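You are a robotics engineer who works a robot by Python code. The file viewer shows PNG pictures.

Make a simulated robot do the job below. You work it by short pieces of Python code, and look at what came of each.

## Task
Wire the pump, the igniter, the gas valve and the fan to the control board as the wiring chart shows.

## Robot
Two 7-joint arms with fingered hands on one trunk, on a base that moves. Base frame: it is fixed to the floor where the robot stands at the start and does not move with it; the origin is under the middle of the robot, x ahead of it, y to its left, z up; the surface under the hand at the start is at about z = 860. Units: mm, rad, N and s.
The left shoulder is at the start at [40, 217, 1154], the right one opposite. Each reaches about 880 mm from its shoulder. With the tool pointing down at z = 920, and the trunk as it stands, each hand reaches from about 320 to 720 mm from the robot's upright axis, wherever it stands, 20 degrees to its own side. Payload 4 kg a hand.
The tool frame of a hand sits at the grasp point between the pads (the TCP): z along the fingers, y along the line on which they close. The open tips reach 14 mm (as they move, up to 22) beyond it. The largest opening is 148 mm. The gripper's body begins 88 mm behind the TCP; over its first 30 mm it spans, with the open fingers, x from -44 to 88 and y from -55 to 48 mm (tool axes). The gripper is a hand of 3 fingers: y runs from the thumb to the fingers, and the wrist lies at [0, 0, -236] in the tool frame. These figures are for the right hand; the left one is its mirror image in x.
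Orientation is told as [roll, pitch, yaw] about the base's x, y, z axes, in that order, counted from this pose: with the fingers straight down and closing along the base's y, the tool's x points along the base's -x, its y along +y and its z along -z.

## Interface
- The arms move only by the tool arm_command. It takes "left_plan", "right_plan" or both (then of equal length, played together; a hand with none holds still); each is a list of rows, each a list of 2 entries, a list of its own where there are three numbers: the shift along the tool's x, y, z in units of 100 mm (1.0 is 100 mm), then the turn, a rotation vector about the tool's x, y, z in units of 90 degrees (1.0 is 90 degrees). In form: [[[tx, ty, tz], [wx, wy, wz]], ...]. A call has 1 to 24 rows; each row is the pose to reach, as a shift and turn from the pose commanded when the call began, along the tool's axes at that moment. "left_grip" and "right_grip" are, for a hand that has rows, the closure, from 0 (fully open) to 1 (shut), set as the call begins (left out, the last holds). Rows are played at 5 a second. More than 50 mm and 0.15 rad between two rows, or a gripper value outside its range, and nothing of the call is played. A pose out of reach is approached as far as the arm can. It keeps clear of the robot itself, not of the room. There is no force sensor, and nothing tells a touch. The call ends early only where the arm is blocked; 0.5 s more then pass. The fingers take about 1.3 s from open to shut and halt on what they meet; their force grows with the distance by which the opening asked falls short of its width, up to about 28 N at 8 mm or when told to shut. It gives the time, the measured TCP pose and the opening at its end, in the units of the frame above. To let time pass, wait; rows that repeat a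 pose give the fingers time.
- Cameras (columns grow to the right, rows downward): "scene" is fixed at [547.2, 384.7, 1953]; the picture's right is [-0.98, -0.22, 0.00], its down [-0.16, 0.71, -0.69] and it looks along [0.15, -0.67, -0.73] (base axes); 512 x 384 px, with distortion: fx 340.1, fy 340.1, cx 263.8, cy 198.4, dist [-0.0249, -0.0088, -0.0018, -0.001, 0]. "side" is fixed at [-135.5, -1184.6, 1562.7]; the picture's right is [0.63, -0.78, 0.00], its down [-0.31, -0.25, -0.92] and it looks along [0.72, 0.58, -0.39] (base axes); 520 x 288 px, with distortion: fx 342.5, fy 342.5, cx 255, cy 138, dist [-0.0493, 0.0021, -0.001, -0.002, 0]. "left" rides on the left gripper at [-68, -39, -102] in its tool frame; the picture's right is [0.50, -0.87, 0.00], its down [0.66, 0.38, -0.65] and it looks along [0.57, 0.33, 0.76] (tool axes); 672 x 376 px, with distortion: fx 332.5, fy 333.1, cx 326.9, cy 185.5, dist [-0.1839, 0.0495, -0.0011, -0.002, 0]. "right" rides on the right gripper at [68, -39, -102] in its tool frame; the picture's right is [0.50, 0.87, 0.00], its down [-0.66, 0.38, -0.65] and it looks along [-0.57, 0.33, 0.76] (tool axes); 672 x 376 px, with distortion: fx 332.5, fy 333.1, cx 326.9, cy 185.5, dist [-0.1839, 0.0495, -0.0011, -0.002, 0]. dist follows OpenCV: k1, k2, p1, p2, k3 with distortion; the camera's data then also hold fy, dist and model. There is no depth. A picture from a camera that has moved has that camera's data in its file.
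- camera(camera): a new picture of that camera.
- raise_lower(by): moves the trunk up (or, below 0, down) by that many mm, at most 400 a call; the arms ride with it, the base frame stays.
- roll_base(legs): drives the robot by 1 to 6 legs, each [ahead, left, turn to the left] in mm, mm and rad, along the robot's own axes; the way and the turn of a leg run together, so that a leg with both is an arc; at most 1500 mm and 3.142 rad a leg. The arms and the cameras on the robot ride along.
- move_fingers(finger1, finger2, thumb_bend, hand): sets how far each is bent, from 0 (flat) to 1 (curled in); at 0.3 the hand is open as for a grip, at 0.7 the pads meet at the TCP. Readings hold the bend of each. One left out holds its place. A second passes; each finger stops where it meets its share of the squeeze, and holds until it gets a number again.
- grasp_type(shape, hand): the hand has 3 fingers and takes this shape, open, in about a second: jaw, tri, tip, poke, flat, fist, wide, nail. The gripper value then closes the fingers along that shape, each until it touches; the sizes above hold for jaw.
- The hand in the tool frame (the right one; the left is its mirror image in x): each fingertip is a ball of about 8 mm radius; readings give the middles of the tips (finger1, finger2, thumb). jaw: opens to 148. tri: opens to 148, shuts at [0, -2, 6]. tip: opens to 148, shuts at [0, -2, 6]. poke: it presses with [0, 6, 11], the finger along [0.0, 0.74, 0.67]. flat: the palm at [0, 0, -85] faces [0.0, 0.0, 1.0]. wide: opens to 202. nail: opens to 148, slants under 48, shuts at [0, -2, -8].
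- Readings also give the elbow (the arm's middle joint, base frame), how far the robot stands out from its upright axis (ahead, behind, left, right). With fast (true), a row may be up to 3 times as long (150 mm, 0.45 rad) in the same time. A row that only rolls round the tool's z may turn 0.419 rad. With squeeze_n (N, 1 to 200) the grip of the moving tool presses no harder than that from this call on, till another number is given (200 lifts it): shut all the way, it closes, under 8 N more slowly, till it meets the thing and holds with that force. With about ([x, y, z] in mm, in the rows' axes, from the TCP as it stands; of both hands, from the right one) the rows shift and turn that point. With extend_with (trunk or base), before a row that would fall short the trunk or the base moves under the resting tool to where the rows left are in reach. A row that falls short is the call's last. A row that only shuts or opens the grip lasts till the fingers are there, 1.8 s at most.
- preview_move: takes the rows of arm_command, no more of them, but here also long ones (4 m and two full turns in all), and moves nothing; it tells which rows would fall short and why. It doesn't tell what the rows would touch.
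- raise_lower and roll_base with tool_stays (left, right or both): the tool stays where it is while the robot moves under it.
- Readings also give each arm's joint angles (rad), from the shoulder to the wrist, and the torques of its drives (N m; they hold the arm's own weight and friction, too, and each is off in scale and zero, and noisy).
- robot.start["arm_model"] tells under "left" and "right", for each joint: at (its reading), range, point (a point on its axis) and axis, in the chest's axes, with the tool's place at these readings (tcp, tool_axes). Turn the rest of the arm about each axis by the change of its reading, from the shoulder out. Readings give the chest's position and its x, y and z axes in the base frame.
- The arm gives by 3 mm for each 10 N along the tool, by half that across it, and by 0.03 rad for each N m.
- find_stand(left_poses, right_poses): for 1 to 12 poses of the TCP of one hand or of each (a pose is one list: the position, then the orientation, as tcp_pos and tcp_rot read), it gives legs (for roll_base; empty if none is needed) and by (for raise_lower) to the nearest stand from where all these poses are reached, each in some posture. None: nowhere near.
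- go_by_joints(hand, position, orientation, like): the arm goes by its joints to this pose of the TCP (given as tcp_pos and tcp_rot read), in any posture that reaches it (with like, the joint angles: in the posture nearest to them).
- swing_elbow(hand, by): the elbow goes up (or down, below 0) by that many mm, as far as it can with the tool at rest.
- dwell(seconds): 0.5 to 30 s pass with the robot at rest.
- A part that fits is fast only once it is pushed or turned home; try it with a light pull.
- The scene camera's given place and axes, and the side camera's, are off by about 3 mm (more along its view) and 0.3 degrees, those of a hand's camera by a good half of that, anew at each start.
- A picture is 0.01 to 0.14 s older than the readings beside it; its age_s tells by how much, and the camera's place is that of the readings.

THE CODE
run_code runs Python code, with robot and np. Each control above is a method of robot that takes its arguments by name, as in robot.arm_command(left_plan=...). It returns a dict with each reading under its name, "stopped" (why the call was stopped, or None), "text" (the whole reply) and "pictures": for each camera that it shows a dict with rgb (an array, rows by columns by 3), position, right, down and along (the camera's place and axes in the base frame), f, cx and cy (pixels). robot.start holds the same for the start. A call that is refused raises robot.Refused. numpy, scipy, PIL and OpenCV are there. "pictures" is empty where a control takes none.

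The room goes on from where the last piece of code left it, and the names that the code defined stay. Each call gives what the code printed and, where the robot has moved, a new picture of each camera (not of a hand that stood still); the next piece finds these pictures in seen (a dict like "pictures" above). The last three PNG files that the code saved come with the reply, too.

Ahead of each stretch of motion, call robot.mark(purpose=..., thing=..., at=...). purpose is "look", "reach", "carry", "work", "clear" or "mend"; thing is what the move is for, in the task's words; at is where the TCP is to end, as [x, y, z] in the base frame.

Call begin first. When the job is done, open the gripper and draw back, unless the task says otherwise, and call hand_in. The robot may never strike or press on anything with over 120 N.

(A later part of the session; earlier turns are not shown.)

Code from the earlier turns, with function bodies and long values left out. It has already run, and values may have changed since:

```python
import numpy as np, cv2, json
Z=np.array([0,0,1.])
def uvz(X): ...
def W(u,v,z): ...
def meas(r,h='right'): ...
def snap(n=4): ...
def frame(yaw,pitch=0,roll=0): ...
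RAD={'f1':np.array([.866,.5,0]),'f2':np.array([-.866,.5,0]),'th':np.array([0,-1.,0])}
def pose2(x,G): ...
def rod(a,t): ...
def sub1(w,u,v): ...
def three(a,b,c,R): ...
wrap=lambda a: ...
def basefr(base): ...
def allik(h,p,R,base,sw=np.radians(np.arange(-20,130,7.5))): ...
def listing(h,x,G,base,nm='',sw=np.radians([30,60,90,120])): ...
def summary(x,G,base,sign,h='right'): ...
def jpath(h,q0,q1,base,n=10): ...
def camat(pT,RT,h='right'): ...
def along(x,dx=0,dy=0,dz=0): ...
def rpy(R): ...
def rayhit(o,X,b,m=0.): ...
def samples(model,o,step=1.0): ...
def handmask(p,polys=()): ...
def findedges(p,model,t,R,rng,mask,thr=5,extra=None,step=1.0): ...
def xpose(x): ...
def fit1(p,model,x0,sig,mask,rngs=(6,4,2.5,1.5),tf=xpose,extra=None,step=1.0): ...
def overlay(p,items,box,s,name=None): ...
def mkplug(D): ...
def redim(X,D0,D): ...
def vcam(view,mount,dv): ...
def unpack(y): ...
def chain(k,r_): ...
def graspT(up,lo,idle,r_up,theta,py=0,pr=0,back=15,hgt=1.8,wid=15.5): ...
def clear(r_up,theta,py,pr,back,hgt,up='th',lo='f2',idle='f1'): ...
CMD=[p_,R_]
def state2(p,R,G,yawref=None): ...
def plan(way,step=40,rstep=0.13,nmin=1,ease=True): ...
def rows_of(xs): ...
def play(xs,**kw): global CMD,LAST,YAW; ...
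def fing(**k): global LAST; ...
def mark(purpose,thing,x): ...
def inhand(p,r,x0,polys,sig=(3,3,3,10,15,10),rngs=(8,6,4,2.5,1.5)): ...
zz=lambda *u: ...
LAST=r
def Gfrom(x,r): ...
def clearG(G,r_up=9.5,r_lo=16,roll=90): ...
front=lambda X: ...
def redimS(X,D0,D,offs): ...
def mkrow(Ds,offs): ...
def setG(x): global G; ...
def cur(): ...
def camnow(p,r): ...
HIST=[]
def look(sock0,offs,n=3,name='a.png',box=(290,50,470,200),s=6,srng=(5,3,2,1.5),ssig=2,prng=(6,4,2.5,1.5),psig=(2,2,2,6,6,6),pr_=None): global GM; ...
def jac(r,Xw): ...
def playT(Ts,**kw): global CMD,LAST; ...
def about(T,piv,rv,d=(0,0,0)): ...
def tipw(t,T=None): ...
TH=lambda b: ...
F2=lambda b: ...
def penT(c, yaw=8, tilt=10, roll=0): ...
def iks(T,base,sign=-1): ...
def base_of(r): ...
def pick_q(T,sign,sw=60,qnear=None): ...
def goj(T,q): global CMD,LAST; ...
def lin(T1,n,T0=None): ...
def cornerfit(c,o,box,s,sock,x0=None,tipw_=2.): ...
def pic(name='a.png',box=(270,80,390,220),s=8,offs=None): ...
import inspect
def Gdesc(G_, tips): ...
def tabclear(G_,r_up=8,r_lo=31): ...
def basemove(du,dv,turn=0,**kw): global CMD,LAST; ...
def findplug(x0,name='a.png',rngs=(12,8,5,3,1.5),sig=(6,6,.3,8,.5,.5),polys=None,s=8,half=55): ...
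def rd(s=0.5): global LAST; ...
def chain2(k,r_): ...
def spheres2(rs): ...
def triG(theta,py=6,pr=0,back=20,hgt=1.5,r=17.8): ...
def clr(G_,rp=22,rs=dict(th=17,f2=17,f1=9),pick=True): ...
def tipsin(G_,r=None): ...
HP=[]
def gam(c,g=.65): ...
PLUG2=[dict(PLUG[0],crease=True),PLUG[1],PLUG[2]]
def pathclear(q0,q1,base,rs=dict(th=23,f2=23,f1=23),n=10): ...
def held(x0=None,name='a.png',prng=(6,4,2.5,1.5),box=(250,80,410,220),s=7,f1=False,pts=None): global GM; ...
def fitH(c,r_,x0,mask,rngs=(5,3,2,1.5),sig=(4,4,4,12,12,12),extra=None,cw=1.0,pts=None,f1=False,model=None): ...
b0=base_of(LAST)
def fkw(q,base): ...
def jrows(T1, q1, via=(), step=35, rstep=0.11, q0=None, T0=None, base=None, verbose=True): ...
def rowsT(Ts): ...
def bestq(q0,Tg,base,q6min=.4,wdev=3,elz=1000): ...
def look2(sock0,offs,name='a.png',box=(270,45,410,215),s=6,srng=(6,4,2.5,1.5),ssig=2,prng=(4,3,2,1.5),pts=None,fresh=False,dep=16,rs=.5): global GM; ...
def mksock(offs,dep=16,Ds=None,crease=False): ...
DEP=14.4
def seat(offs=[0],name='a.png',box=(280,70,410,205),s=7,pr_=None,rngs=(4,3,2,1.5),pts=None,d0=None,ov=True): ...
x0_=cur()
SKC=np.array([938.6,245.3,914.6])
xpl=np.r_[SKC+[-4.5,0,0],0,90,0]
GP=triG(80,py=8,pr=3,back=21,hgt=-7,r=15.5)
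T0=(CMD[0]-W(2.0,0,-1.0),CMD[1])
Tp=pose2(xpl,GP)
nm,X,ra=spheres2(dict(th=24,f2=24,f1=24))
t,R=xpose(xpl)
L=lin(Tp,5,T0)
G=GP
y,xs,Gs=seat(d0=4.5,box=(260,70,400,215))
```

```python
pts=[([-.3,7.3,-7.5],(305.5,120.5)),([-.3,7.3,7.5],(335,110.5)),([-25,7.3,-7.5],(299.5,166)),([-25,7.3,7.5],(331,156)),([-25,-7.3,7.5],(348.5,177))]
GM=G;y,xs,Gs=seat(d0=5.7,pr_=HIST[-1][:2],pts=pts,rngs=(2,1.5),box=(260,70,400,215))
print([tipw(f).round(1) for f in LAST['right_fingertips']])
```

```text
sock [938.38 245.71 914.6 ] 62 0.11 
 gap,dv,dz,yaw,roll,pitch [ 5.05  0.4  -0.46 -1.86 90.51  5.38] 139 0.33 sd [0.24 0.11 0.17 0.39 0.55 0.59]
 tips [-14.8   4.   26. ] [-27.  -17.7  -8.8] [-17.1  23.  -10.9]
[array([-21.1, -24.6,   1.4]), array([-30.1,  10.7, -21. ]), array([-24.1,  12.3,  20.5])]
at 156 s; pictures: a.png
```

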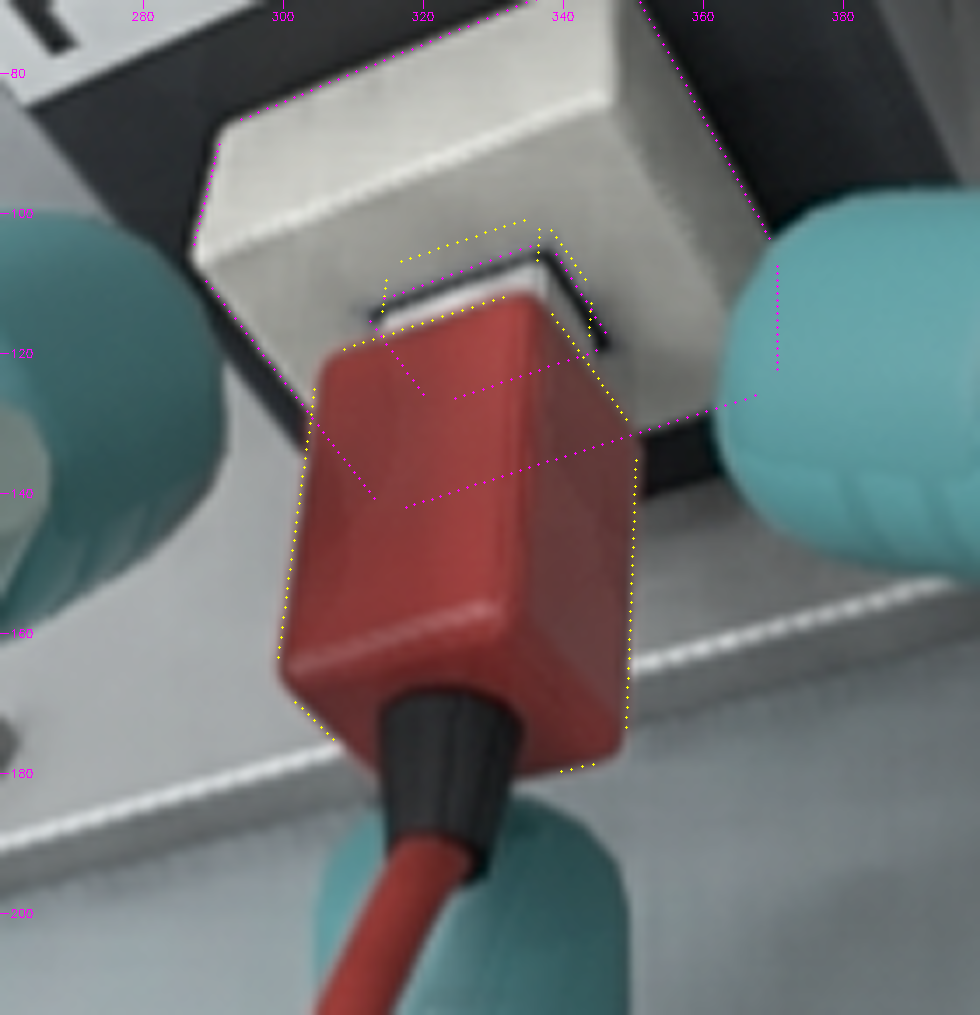

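```python
x0_=cur()+[3.2,0,0.3,0,0,0];play([x0_]);play([x0_],right_grip=1.0,squeeze_n=28)
print([tipw(f).round(1) for f in LAST['right_fingertips']])
y,xs,Gs=seat(d0=5,box=(260,70,400,215))
```

```text
cmd [937.3 245.3 914.9   0.   90.    0. ] meas [937.9  245.2  915.07   0.05  90.04  -0.33] 
  q [0.878, 0.288, -1.239, 1.211, 2.239, 1.232, 0.761] elbow [ 568.  -49. 1012.] tips [[21.7, 12.1, 5.6], [-21.1, 12.4, 6.4], [0.4, -23.6, 6.3]] t 159.0
cmd [937.3 245.3 914.9   0.   90.    0. ] meas [938.2  244.42 915.33  -0.03  90.14  -0.2 ] 
  q [0.878, 0.288, -1.239, 1.21, 2.236, 1.23, 0.763] elbow [ 568.  -49. 1012.] tips [[8.9, 5.8, 4.8], [-14.2, 9.8, 5.0], [-0.2, -13.3, 4.8]] t 160.5
[array([-19.4, -12.2,   0.9]), array([-24.5,   4.8, -14.4]), array([-20.8,   5.6,  12.3])]
sock [938.69 245.23 914.88] 56 0.11 
 gap,dv,dz,yaw,roll,pitch [ 5.31  0.3   0.58 -1.58 84.99  2.34] 25 0.28 sd [0.88 0.27 0.25 1.6  1.28 2.77]
 tips [-13.8  -0.3  12.9] [-20.  -13.9  -5.2] [-15.2  12.7  -3.7]
at 160 s; pictures: scene, right, side, a.png
```

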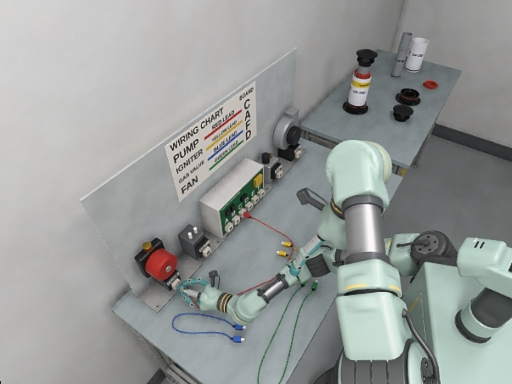

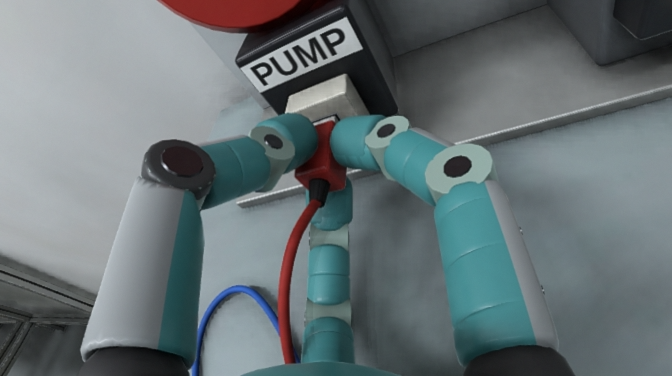

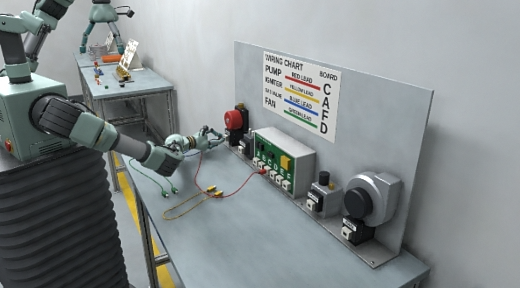

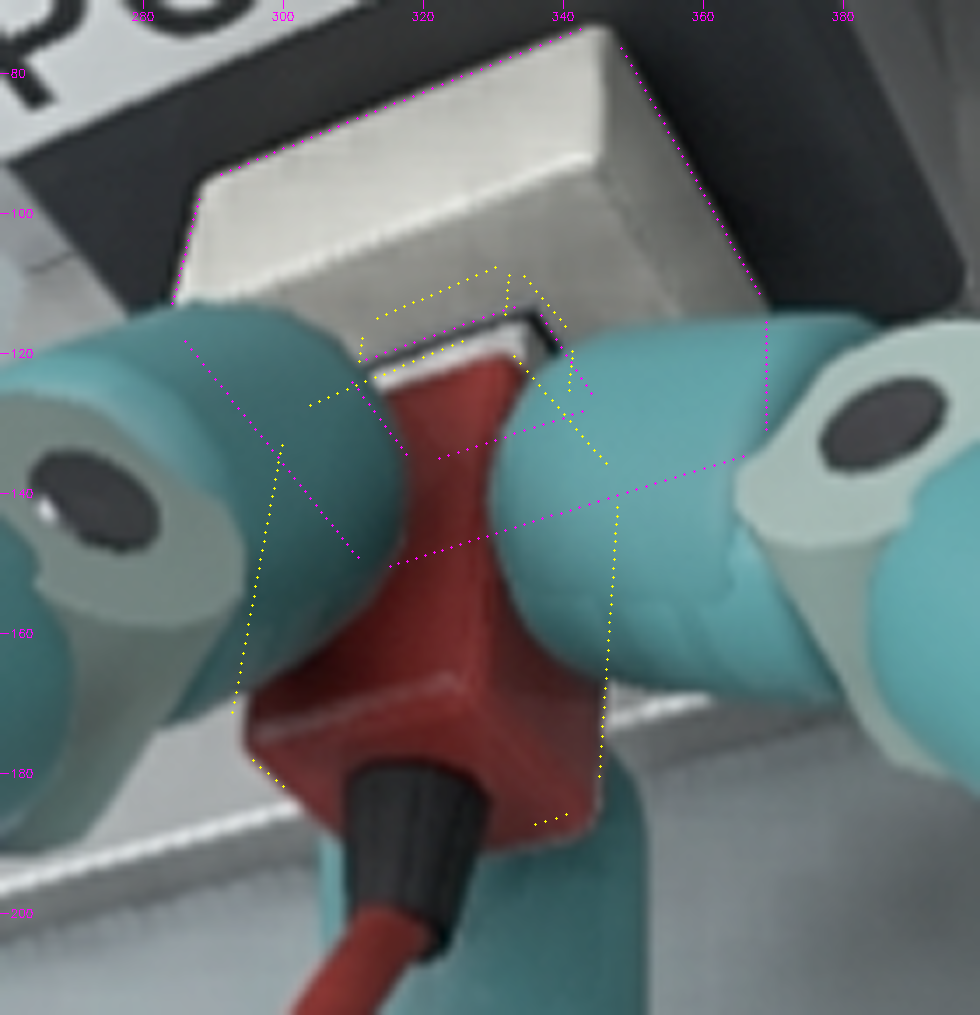

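```python
GM=Gs;x0_=cur()
play([x0_+[.5,-.4,1.3,0,0,0],x0_+[3.5,-.5,1.3,0,0,0],x0_+[6.5,-.5,1.3,0,0,0],x0_+[9,-.5,1.3,0,0,0]]);print(LAST['right_joint torques'])
print([tipw(f).round(1) for f in LAST['right_fingertips']])
def pic2(name='a.png',box=(260,70,400,225),s=7,offs=[0]):
    p,_=snap(3);c=camnow(p,LAST)
    tt,RR=xpose(np.r_[SKC+[-3,0,0],0,90,0]);o=RR.T@(c['position']-tt)
    xs,j=fit1(c,mksock(offs,DEP),list(SKC)+[0,0,0],[.8,.8,.8,.25,.25,.25],handmask(p,HP),(5,3,2,1.5),extra=lambda X:~rayhit(o,(X-tt)@RR,dict(c=np.array([-10.,0,0]),h=np.array([22,9.,9])),1.))
    print('sock',xs[:3],j['n'],j['rms']);HIST.append((p,LAST,None,xs))
    overlay(gam(c,.75),[(PLUG2[:1],xpose(np.r_[xs[:3]+[-5,0,0],0,90,0]),(255,255,0)),(PLUG2[:1],xpose(np.r_[xs[:3],0,90,0]),(0,255,0))],box,s,name);return c,xs
c,xs=pic2()
```

```text
cmd [946.3 244.8 916.2   0.   90.    0. ] meas [940.83 243.13 917.9   -0.18  90.18  -0.26] 
  q [0.883, 0.281, -1.234, 1.185, 2.246, 1.21, 0.771] elbow [ 567.  -49. 1015.] tips [[7.4, 5.6, 2.4], [-11.5, 11.0, 5.5], [-0.5, -11.2, 4.1]] t 161.7
[23.34, -0.98, 4.71, 2.77, -0.66, -0.88, 0.03]
[array([-19.4, -12.5,   3.2]), array([-20.9,   0.8, -11.5]), array([-18.9,   3.3,  13.1])]
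sock [939.15 244.38 915.99] 54 0.15
at 162 s; pictures: scene, side, a.png
```

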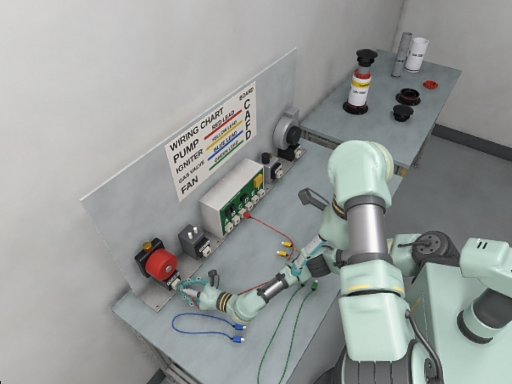

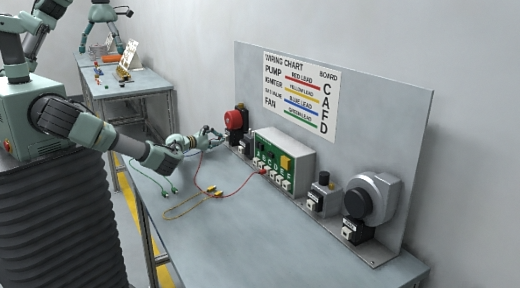

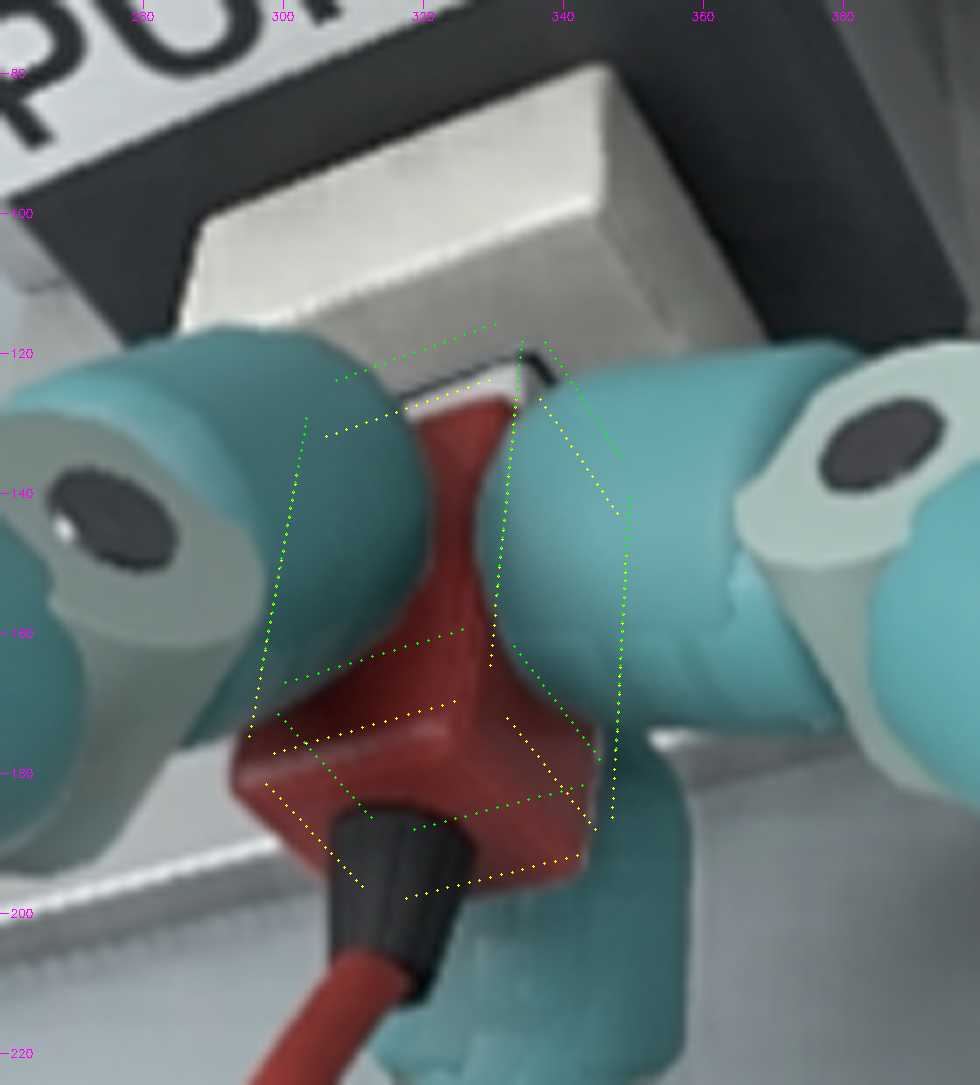

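```python
x0_=cur()
play([x0_+[-4,-1,-.3,0,0,0],x0_+[-5,-2.6,-.6,0,0,0]]);print(LAST['right_joint torques'])
print([tipw(f).round(1) for f in LAST['right_fingertips']])
c,xs=pic2()
```

```text
cmd [941.3 242.2 915.6   0.   90.    0. ] meas [940.78 242.76 917.95  -0.    90.2   -0.17] 
  q [0.88, 0.29, -1.23, 1.203, 2.243, 1.215, 0.766] elbow [ 567.  -51. 1015.] tips [[7.3, 5.4, 3.4], [-11.5, 11.0, 5.5], [-0.5, -11.2, 4.1]] t 162.4
[18.9, 0.33, 4.22, 3.77, -0.46, -0.26, -0.05]
[array([-18.5, -12.5,   3.2]), array([-20.9,   0.4, -11.5]), array([-19. ,   2.9,  13.1])]
sock [939.12 244.42 915.97] 55 0.12
at 162 s; pictures: scene, side, a.png
```

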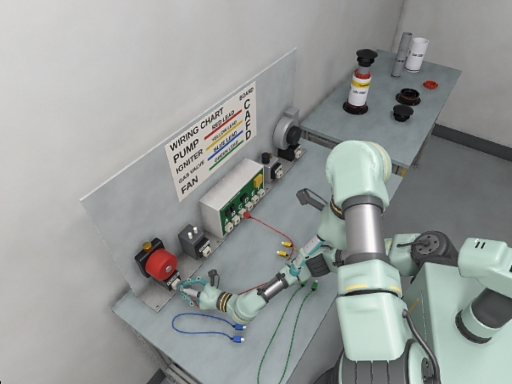

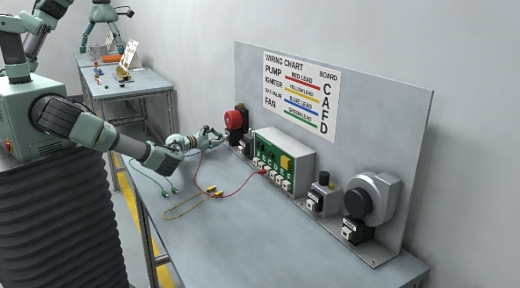

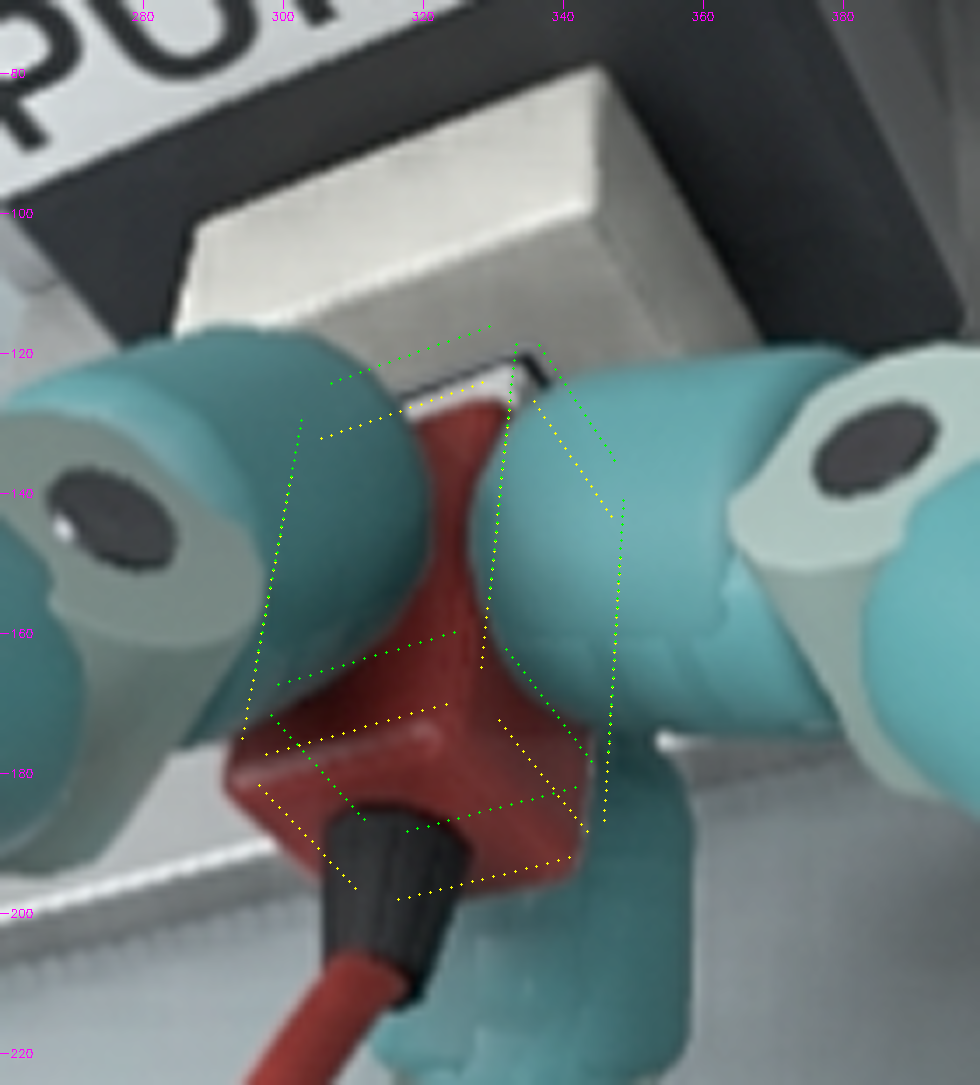

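```python
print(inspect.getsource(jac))
for h in HIST[-9:]:
    r_=h[1];print(r_['time_s'],r_['robot x, y, heading'],r_['chest position'],np.array(r_['chest axes'])[0],r_['left_tcp_pos'],r_['left_joint angles'][:4],r_['right_joint torques'])
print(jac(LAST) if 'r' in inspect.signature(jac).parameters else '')
```

```text
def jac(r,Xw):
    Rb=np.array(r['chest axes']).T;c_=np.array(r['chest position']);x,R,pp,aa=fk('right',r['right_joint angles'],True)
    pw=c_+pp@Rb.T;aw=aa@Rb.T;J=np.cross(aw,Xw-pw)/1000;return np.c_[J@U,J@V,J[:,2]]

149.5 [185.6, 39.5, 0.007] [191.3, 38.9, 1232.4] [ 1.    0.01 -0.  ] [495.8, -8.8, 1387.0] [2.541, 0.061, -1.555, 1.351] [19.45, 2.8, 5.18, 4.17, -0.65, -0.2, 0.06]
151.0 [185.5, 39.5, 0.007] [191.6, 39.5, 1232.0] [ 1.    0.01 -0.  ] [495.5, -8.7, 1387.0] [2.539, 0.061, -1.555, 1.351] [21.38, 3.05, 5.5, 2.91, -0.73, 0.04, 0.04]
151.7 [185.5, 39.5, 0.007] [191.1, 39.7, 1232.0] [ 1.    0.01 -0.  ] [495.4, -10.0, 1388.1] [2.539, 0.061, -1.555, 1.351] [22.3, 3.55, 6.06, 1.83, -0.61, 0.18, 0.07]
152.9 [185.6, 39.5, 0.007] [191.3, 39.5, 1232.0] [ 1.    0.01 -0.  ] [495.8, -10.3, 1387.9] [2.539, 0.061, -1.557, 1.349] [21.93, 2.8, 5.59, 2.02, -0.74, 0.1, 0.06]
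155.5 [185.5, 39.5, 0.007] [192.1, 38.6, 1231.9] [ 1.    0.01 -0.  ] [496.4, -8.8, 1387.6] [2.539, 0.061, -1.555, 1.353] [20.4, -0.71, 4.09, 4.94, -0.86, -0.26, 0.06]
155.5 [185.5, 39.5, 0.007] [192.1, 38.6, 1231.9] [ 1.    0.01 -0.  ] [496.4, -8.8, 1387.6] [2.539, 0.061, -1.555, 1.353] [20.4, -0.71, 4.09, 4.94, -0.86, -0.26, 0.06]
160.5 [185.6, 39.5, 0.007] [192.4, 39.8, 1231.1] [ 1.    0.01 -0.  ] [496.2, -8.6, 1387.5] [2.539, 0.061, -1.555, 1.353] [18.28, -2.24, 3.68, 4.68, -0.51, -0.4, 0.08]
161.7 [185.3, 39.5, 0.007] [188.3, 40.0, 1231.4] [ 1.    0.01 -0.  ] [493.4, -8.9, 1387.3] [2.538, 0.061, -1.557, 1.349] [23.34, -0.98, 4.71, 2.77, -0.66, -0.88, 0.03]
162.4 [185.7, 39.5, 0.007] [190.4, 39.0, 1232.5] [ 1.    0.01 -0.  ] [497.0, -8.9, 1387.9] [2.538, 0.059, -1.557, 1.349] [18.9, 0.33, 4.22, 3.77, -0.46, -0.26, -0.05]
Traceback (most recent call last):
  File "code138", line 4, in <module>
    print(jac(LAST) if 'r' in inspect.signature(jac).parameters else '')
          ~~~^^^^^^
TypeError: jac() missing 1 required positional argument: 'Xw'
at 162 s; pictures: none, as the robot has not moved
```

```python
J=jac(LAST,W(*SKC));print(J.round(2))
def force(r1,r0):
    J=jac(r1,W(*SKC));d=np.array(r1['right_joint torques'])-r0['right_joint torques'];w=1/np.array([1,1,.5,.5,.15,.15,.1])
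    return np.linalg.lstsq(J*w[:,None],d*w,rcond=None)[0]
R_=[h[1] for h in HIST[-9:]]
print('pinch',[force(R_[k],R_[0]).round(1) for k in(1,2,3)]);print('pen',[force(R_[k],R_[4]).round(1) for k in(6,7,8)])
for k,h in enumerate(HIST[:24]):
    if 70<h[1]['time_s']<86: print(h[1]['time_s'],h[1]['right_joint torques'],uvz(np.array(h[1]['right_tcp_pos'])),h[1]['right_fingertips'])
```

```text
[[ 0.3   0.12  0.74]
 [ 0.33 -0.7  -0.04]
 [ 0.2  -0.15  0.25]
 [-0.22  0.35  0.22]
 [-0.03 -0.02 -0.22]
 [ 0.03 -0.22 -0.06]
 [-0.    0.   -0.  ]]
pinch [array([ 6.2,  2.5, -1.2]), array([12. ,  5.1, -2.9]), array([11.2,  5.3, -2.8])]
pen [array([-0.1,  1.1, -1.9]), array([14.3,  5.8, -3.6]), array([ 4.2,  1. , -2.7])]
73.0 [11.82, 11.52, 4.53, 6.22, -0.78, -0.29, -0.01] [ 875.73 -137.27  948.2 ] [[23.8, 14.4, 6.5], [-24.1, 14.1, 6.2], [-0.5, -28.6, 5.5]]
76.1 [12.35, 11.01, 4.8, 6.2, -0.76, -0.29, 0.02] [ 909.29 -139.08  915.3 ] [[11.1, 5.9, 5.7], [-19.4, 10.7, 6.2], [-0.3, -15.8, 6.1]]
77.7 [14.8, 10.37, 4.5, 3.13, -0.16, -0.19, 0.01] [ 911.26 -145.5   914.3 ] [[8.2, 4.9, 4.5], [-17.0, 8.2, 5.2], [0.3, -10.7, 4.2]]
79.0 [14.94, 10.1, 4.51, 7.05, -0.65, -0.82, -0.05] [ 912.36 -143.35  917.2 ] [[9.9, 6.0, 4.2], [-16.0, 9.1, 4.1], [-0.7, -10.5, 3.2]]
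80.3 [13.51, 7.45, 4.03, 7.46, -0.65, -0.8, -0.05] [ 912.81 -140.39  918.  ] [[9.9, 6.0, 4.2], [-15.5, 8.7, 4.7], [-0.7, -10.5, 3.2]]
81.9 [14.2, 7.87, 3.89, 3.48, -0.16, -0.62, -0.01] [ 920.74 -140.62  920.2 ] [[10.2, 2.3, 3.8], [-15.3, 6.4, 2.7], [-0.1, -6.3, 1.1]]
82.9 [10.81, 8.77, 3.53, 6.97, -0.33, -0.44, 0.03] [ 920.33 -140.67  920.6 ] [[10.2, 2.3, 3.8], [-15.5, 7.0, 4.3], [-0.1, -6.3, 1.1]]
84.6 [10.97, 11.74, 5.11, 5.57, -1.02, -0.3, -0.02] [ 871.96 -140.25  963.9 ] [[24.8, 14.0, 5.5], [-25.0, 14.1, 4.9], [0.1, -29.5, 6.8]]
at 162 s; pictures: none, as the robot has not moved
```

```python
def ringT(du,dv=0,dz=0,yaw=3,tilt=5):
    # middle of the three tips on the socket's axis, du from its face; finger 1 on the right, thumb above
    e=RAD['f1'];R=np.array([Z,np.cross(e,Z),e])   # tool -> plug axes at theta 90
    R=frame(yaw,-tilt,0)@rod([1,0,0],np.pi/2)@R
    return (W(*(SKC+[du,dv,dz]))-R@(6*Z),R)
SKC=np.array([938.7,245.1,915.0])
Tr=ringT(-40.5);print(iks(Tr,b0,1),[tipw(RAD[k]*11.3+6*Z,Tr).round(1) for k in RAD],'wrist',uvz(Tr[0]-236*Tr[1][:,2]))
L=lin(Tr,4);playT([(CMD[0],CMD[1])]+L,right_grip=0.82)
playT([Tr,Tr,Tr],right_grip=0.953)
print([tipw(f).round(1) for f in LAST['right_fingertips']],LAST['right_joint angles']);R0_=LAST
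c,xs=pic2(box=(260,50,400,205))
```

```text
15:1.8,0.9,0.6 z938 | 30:1.8,1.1,0.6 z951 | 45:1.9,1.3,0.7 z971 | 60:2.1,1.4,0.8 z996 | 75:2.2,1.5,0.9 z1027 | 90:2.3,1.6,1.0 z1059 | 105:2.5,1.7,1.1 z1091 [array([-39.9, -11.3,   0. ]), array([-41.6,   5.6,  -9.7]), array([-39.9,   5.7,   9.7])] wrist [657.45 232.48 936.09]
cmd-meas [ 0.01 -0.49 -0.28] tips [[18.5, 11.8, 6.0], [-18.6, 10.0, 5.4], [-0.5, -22.3, 6.2]] tau [18.48, -2.09, 3.69, 5.86, -0.9, -0.25, -0.01] t 164.6
cmd-meas [1.2  0.3  0.12] tips [[5.5, 2.4, 2.8], [-7.2, 5.8, 5.0], [0.4, -11.1, 5.0]] tau [18.89, 0.03, 4.1, 4.49, -0.7, -0.15, 0.0] t 167.7
[array([-44.5,  -6.4,   0.8]), array([-43.7,   3. ,  -8.6]), array([-42.1,   4.9,   9.7])] [0.84, 0.204, -1.223, 1.168, 2.056, 1.424, 0.763]
sock [937.54 244.59 915.01] 84 0.13
at 168 s; pictures: scene, right, side, a.png
```

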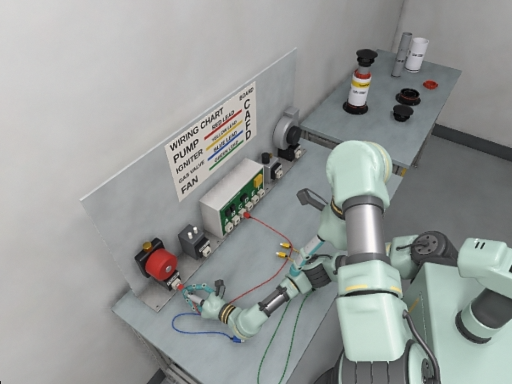

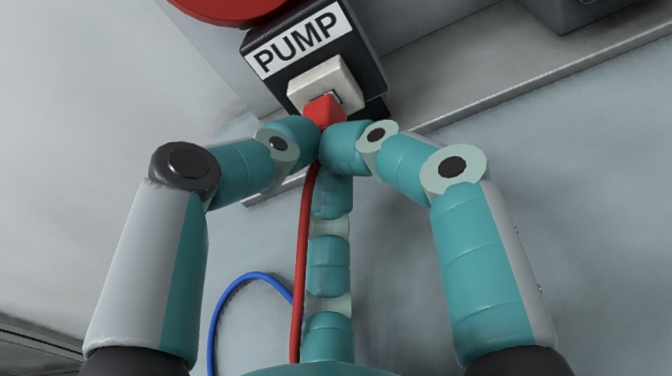

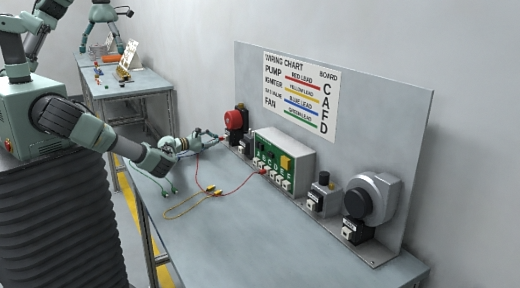

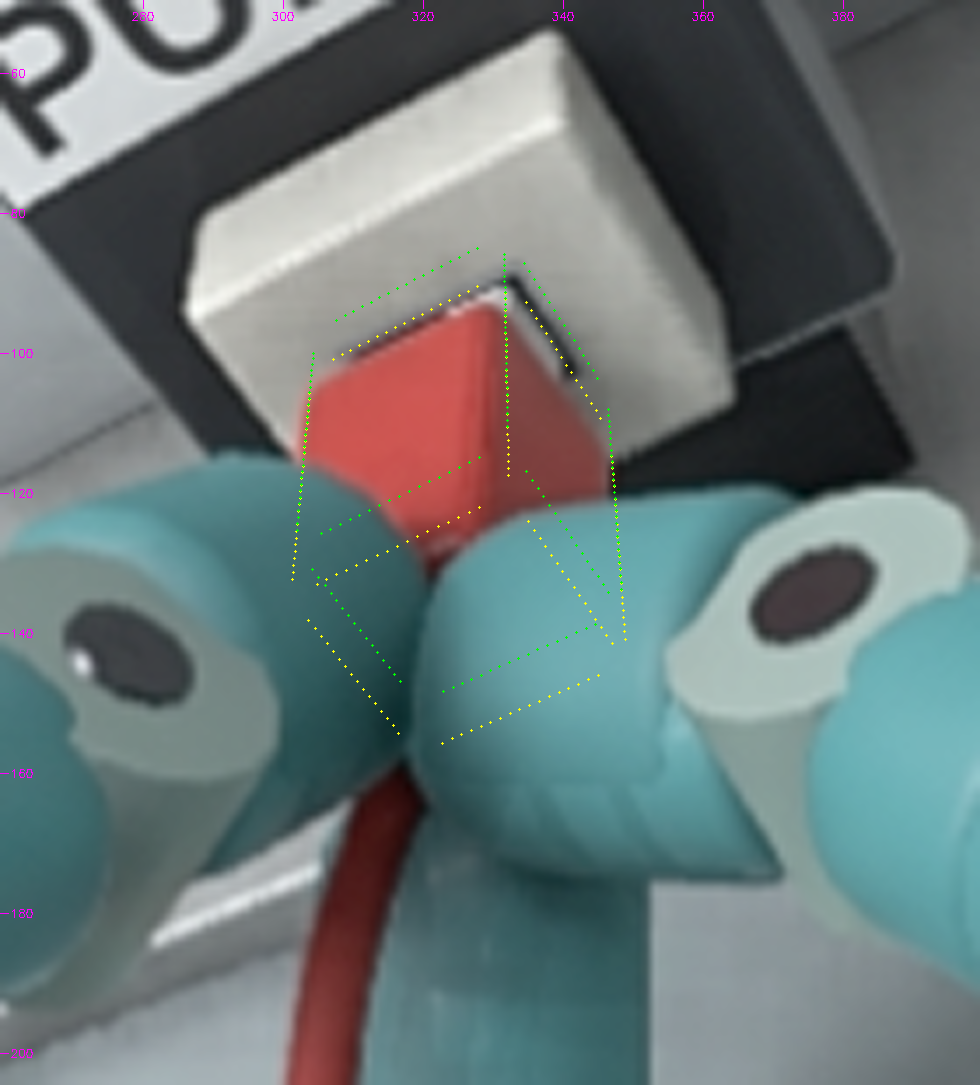

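```python
SKC=np.array([937.8,244.7,915.0])
def rel(T,du,dv=0,dz=0,tilt=0,yaw=0):
    return about(T,T[0]+T[1]@(6*Z),[0,tilt,yaw],[du,dv,dz])
T0=(CMD[0].copy(),CMD[1].copy())
playT([rel(T0,2,-.4,0,1.5),rel(T0,5,-.8,0,3),rel(T0,8,-.8,0,3)])
print([tipw(f).round(1) for f in LAST['right_fingertips']],'F',force(LAST,R0_),'wrist',uvz(CMD[0]-236*CMD[1][:,2]))
c,xs=pic2(box=(260,50,400,205))
```

```text
cmd-meas [ 6.1  -2.37 -0.27] tips [[4.8, 2.7, 1.2], [-8.5, 6.1, 5.0], [-0.1, -10.9, 6.1]] tau [23.69, 3.59, 5.55, 0.04, -0.74, -0.02, -0.03] t 169.0
[array([-42.1,  -3.8,   1. ]), array([-40.3,   6.2,  -9. ]), array([-36.6,   7.6,   9.6])] F [16.63  0.49 -2.24] wrist [666.89 231.68 948.66]
sock [938.03 244.94 914.83] 83 0.1
at 169 s; pictures: scene, right, side, a.png
```

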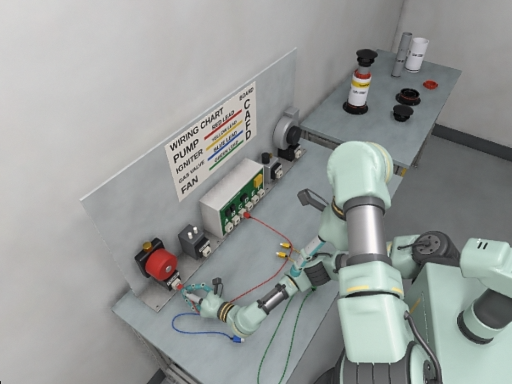

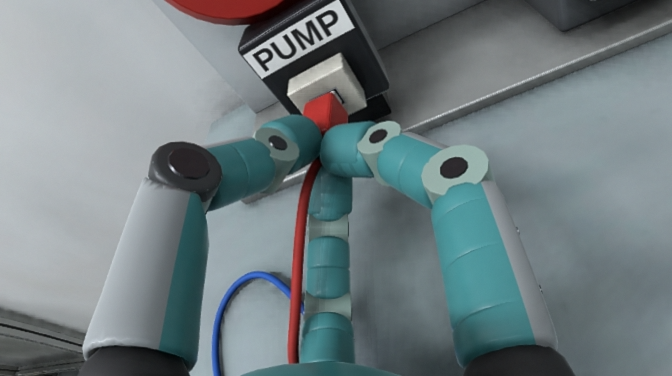

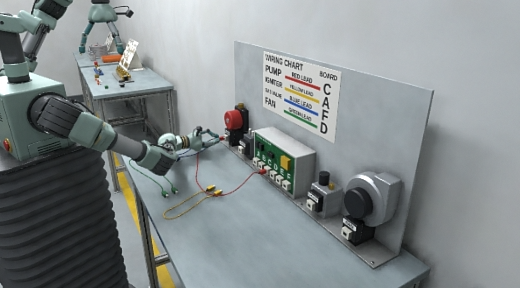

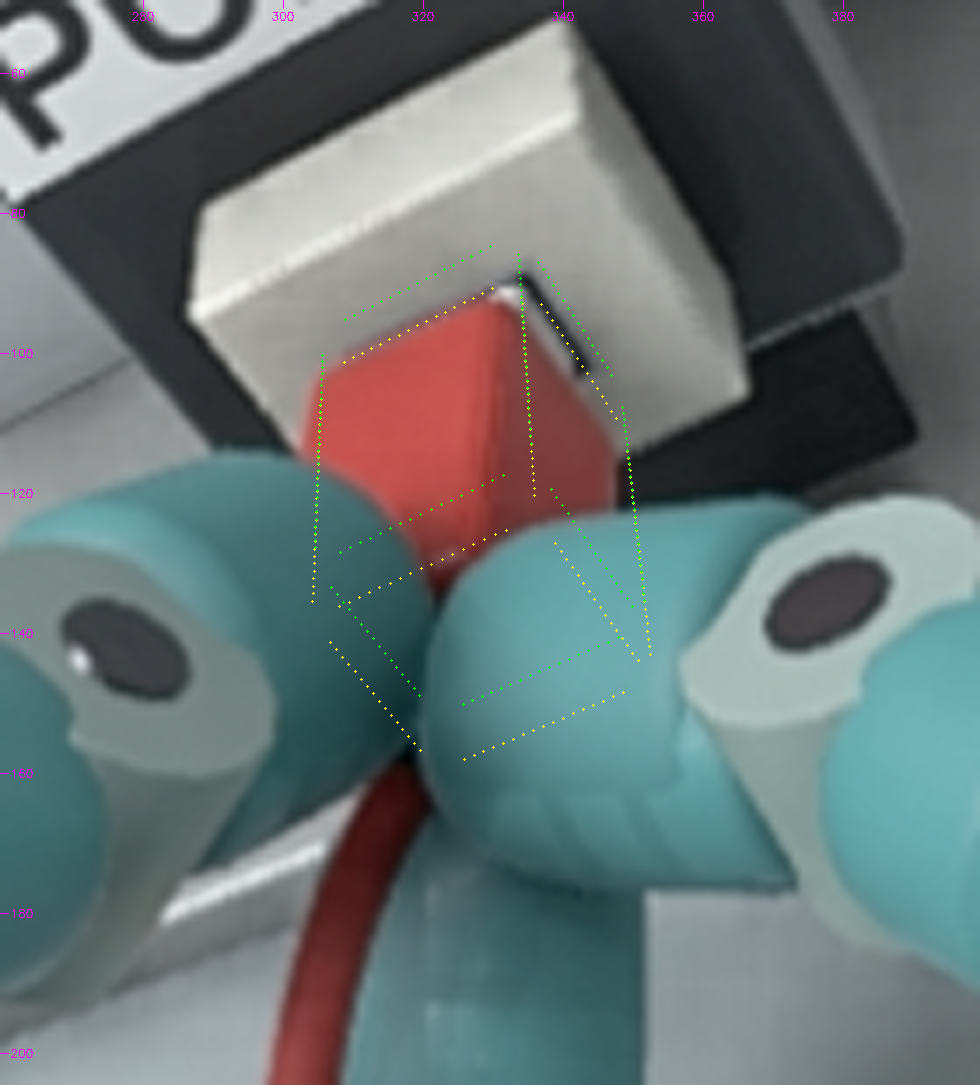

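```python
T0=(CMD[0].copy(),CMD[1].copy())
playT([rel(T0,0,-1.5,0),rel(T0,.5,-2.8,0),rel(T0,2,-3,0)])
print([tipw(f).round(1) for f in LAST['right_fingertips']],'F',force(LAST,R0_))
c,xs=pic2(box=(260,50,400,205))
```

```text
cmd-meas [ 7.   -4.19 -0.17] tips [[4.1, 2.2, 3.1], [-8.5, 5.4, 5.9], [-0.1, -10.9, 6.1]] tau [23.91, 6.27, 6.11, -1.14, -0.93, 0.17, 0.02] t 170.2
[array([-39.2,  -4. ,   0.7]), array([-38.2,   5.4,  -8.7]), array([-35.5,   6.4,   9.4])] F [20.32 -0.44 -2.16]
sock [938.81 244.53 914.87] 85 0.14
at 170 s; pictures: scene, side, a.png
```

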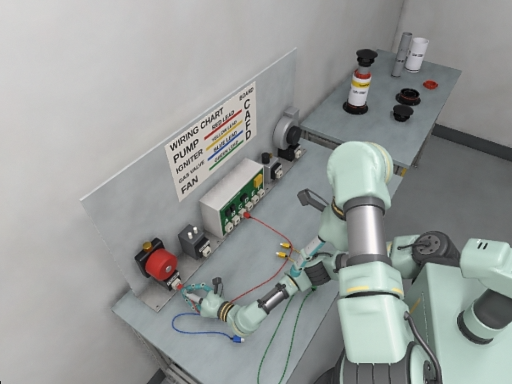

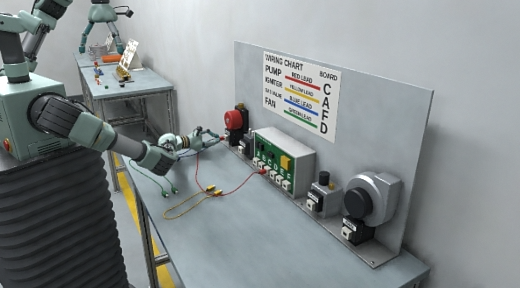

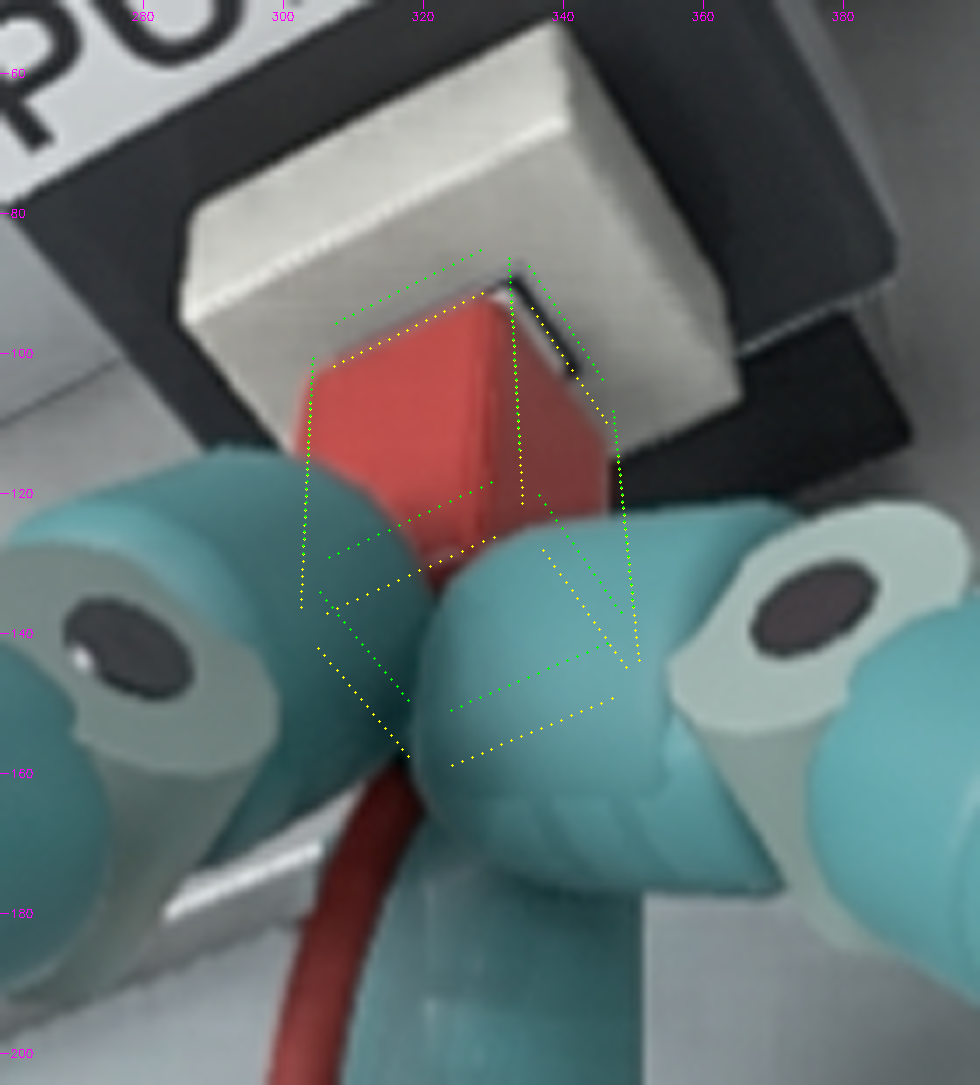

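```python
T0=(CMD[0].copy(),CMD[1].copy())
playT([rel(T0,0.5,-2,0),rel(T0,3,-3.3,0)])
print([tipw(f).round(1) for f in LAST['right_fingertips']],'F',force(LAST,R0_))
c,xs=pic2(box=(260,50,400,205))
```

```text
cmd-meas [ 5.86 -4.6  -1.87] tips [[5.6, 3.3, 2.6], [-8.5, 5.4, 5.9], [-0.1, -10.9, 6.1]] tau [22.91, 6.08, 5.8, -0.4, -0.75, 0.18, 0.08] t 171.3
[array([-35.4,  -8.8,   2.3]), array([-34.1,   2.5,  -7. ]), array([-31.4,   3.5,  11.1])] F [18.08 -0.22 -2.45]
sock [938.85 245.28 916.56] 75 0.15
at 171 s; pictures: scene, right, side, a.png
```

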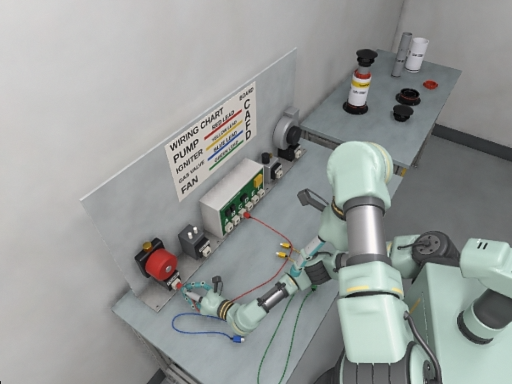

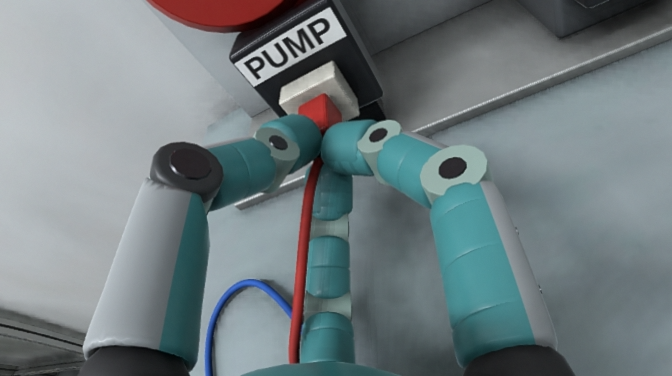

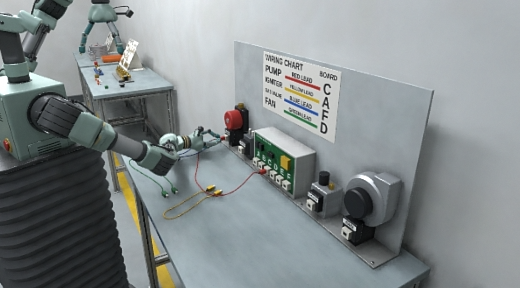

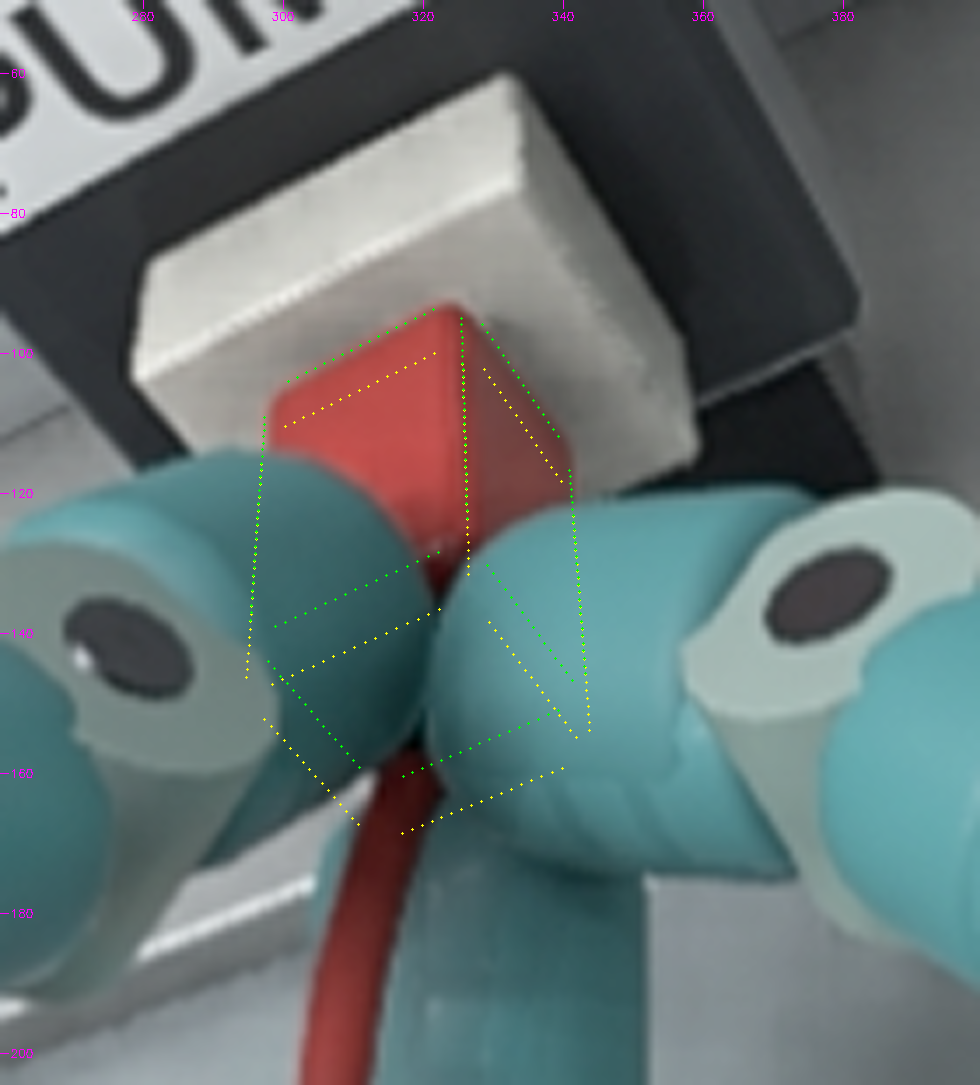

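```python
T0=(CMD[0].copy(),CMD[1].copy());m_=uvz(meas(LAST)[0]-CMD[0])
playT([rel(T0,-3.5,2.5,.8),rel(T0,-7.5,5,1.4)])
print([tipw(f).round(1) for f in LAST['right_fingertips']],'F',force(LAST,R0_))
c,xs=pic2(box=(260,50,400,205))
```

```text
cmd-meas [ 0.23  0.28 -0.07] tips [[9.1, 4.9, 4.8], [-8.6, 7.2, 6.2], [-0.2, -9.8, 5.6]] tau [22.25, -2.75, 4.2, 6.4, -1.36, -0.42, -0.02] t 173.1
[array([-34.9, -12.4,   1.9]), array([-35.8,   1.8,  -9. ]), array([-33.8,   3.1,   9.8])] F [-4.08  0.39  3.57]
sock [938.1  244.4  914.82] 73 0.14
at 173 s; pictures: scene, side, a.png
```

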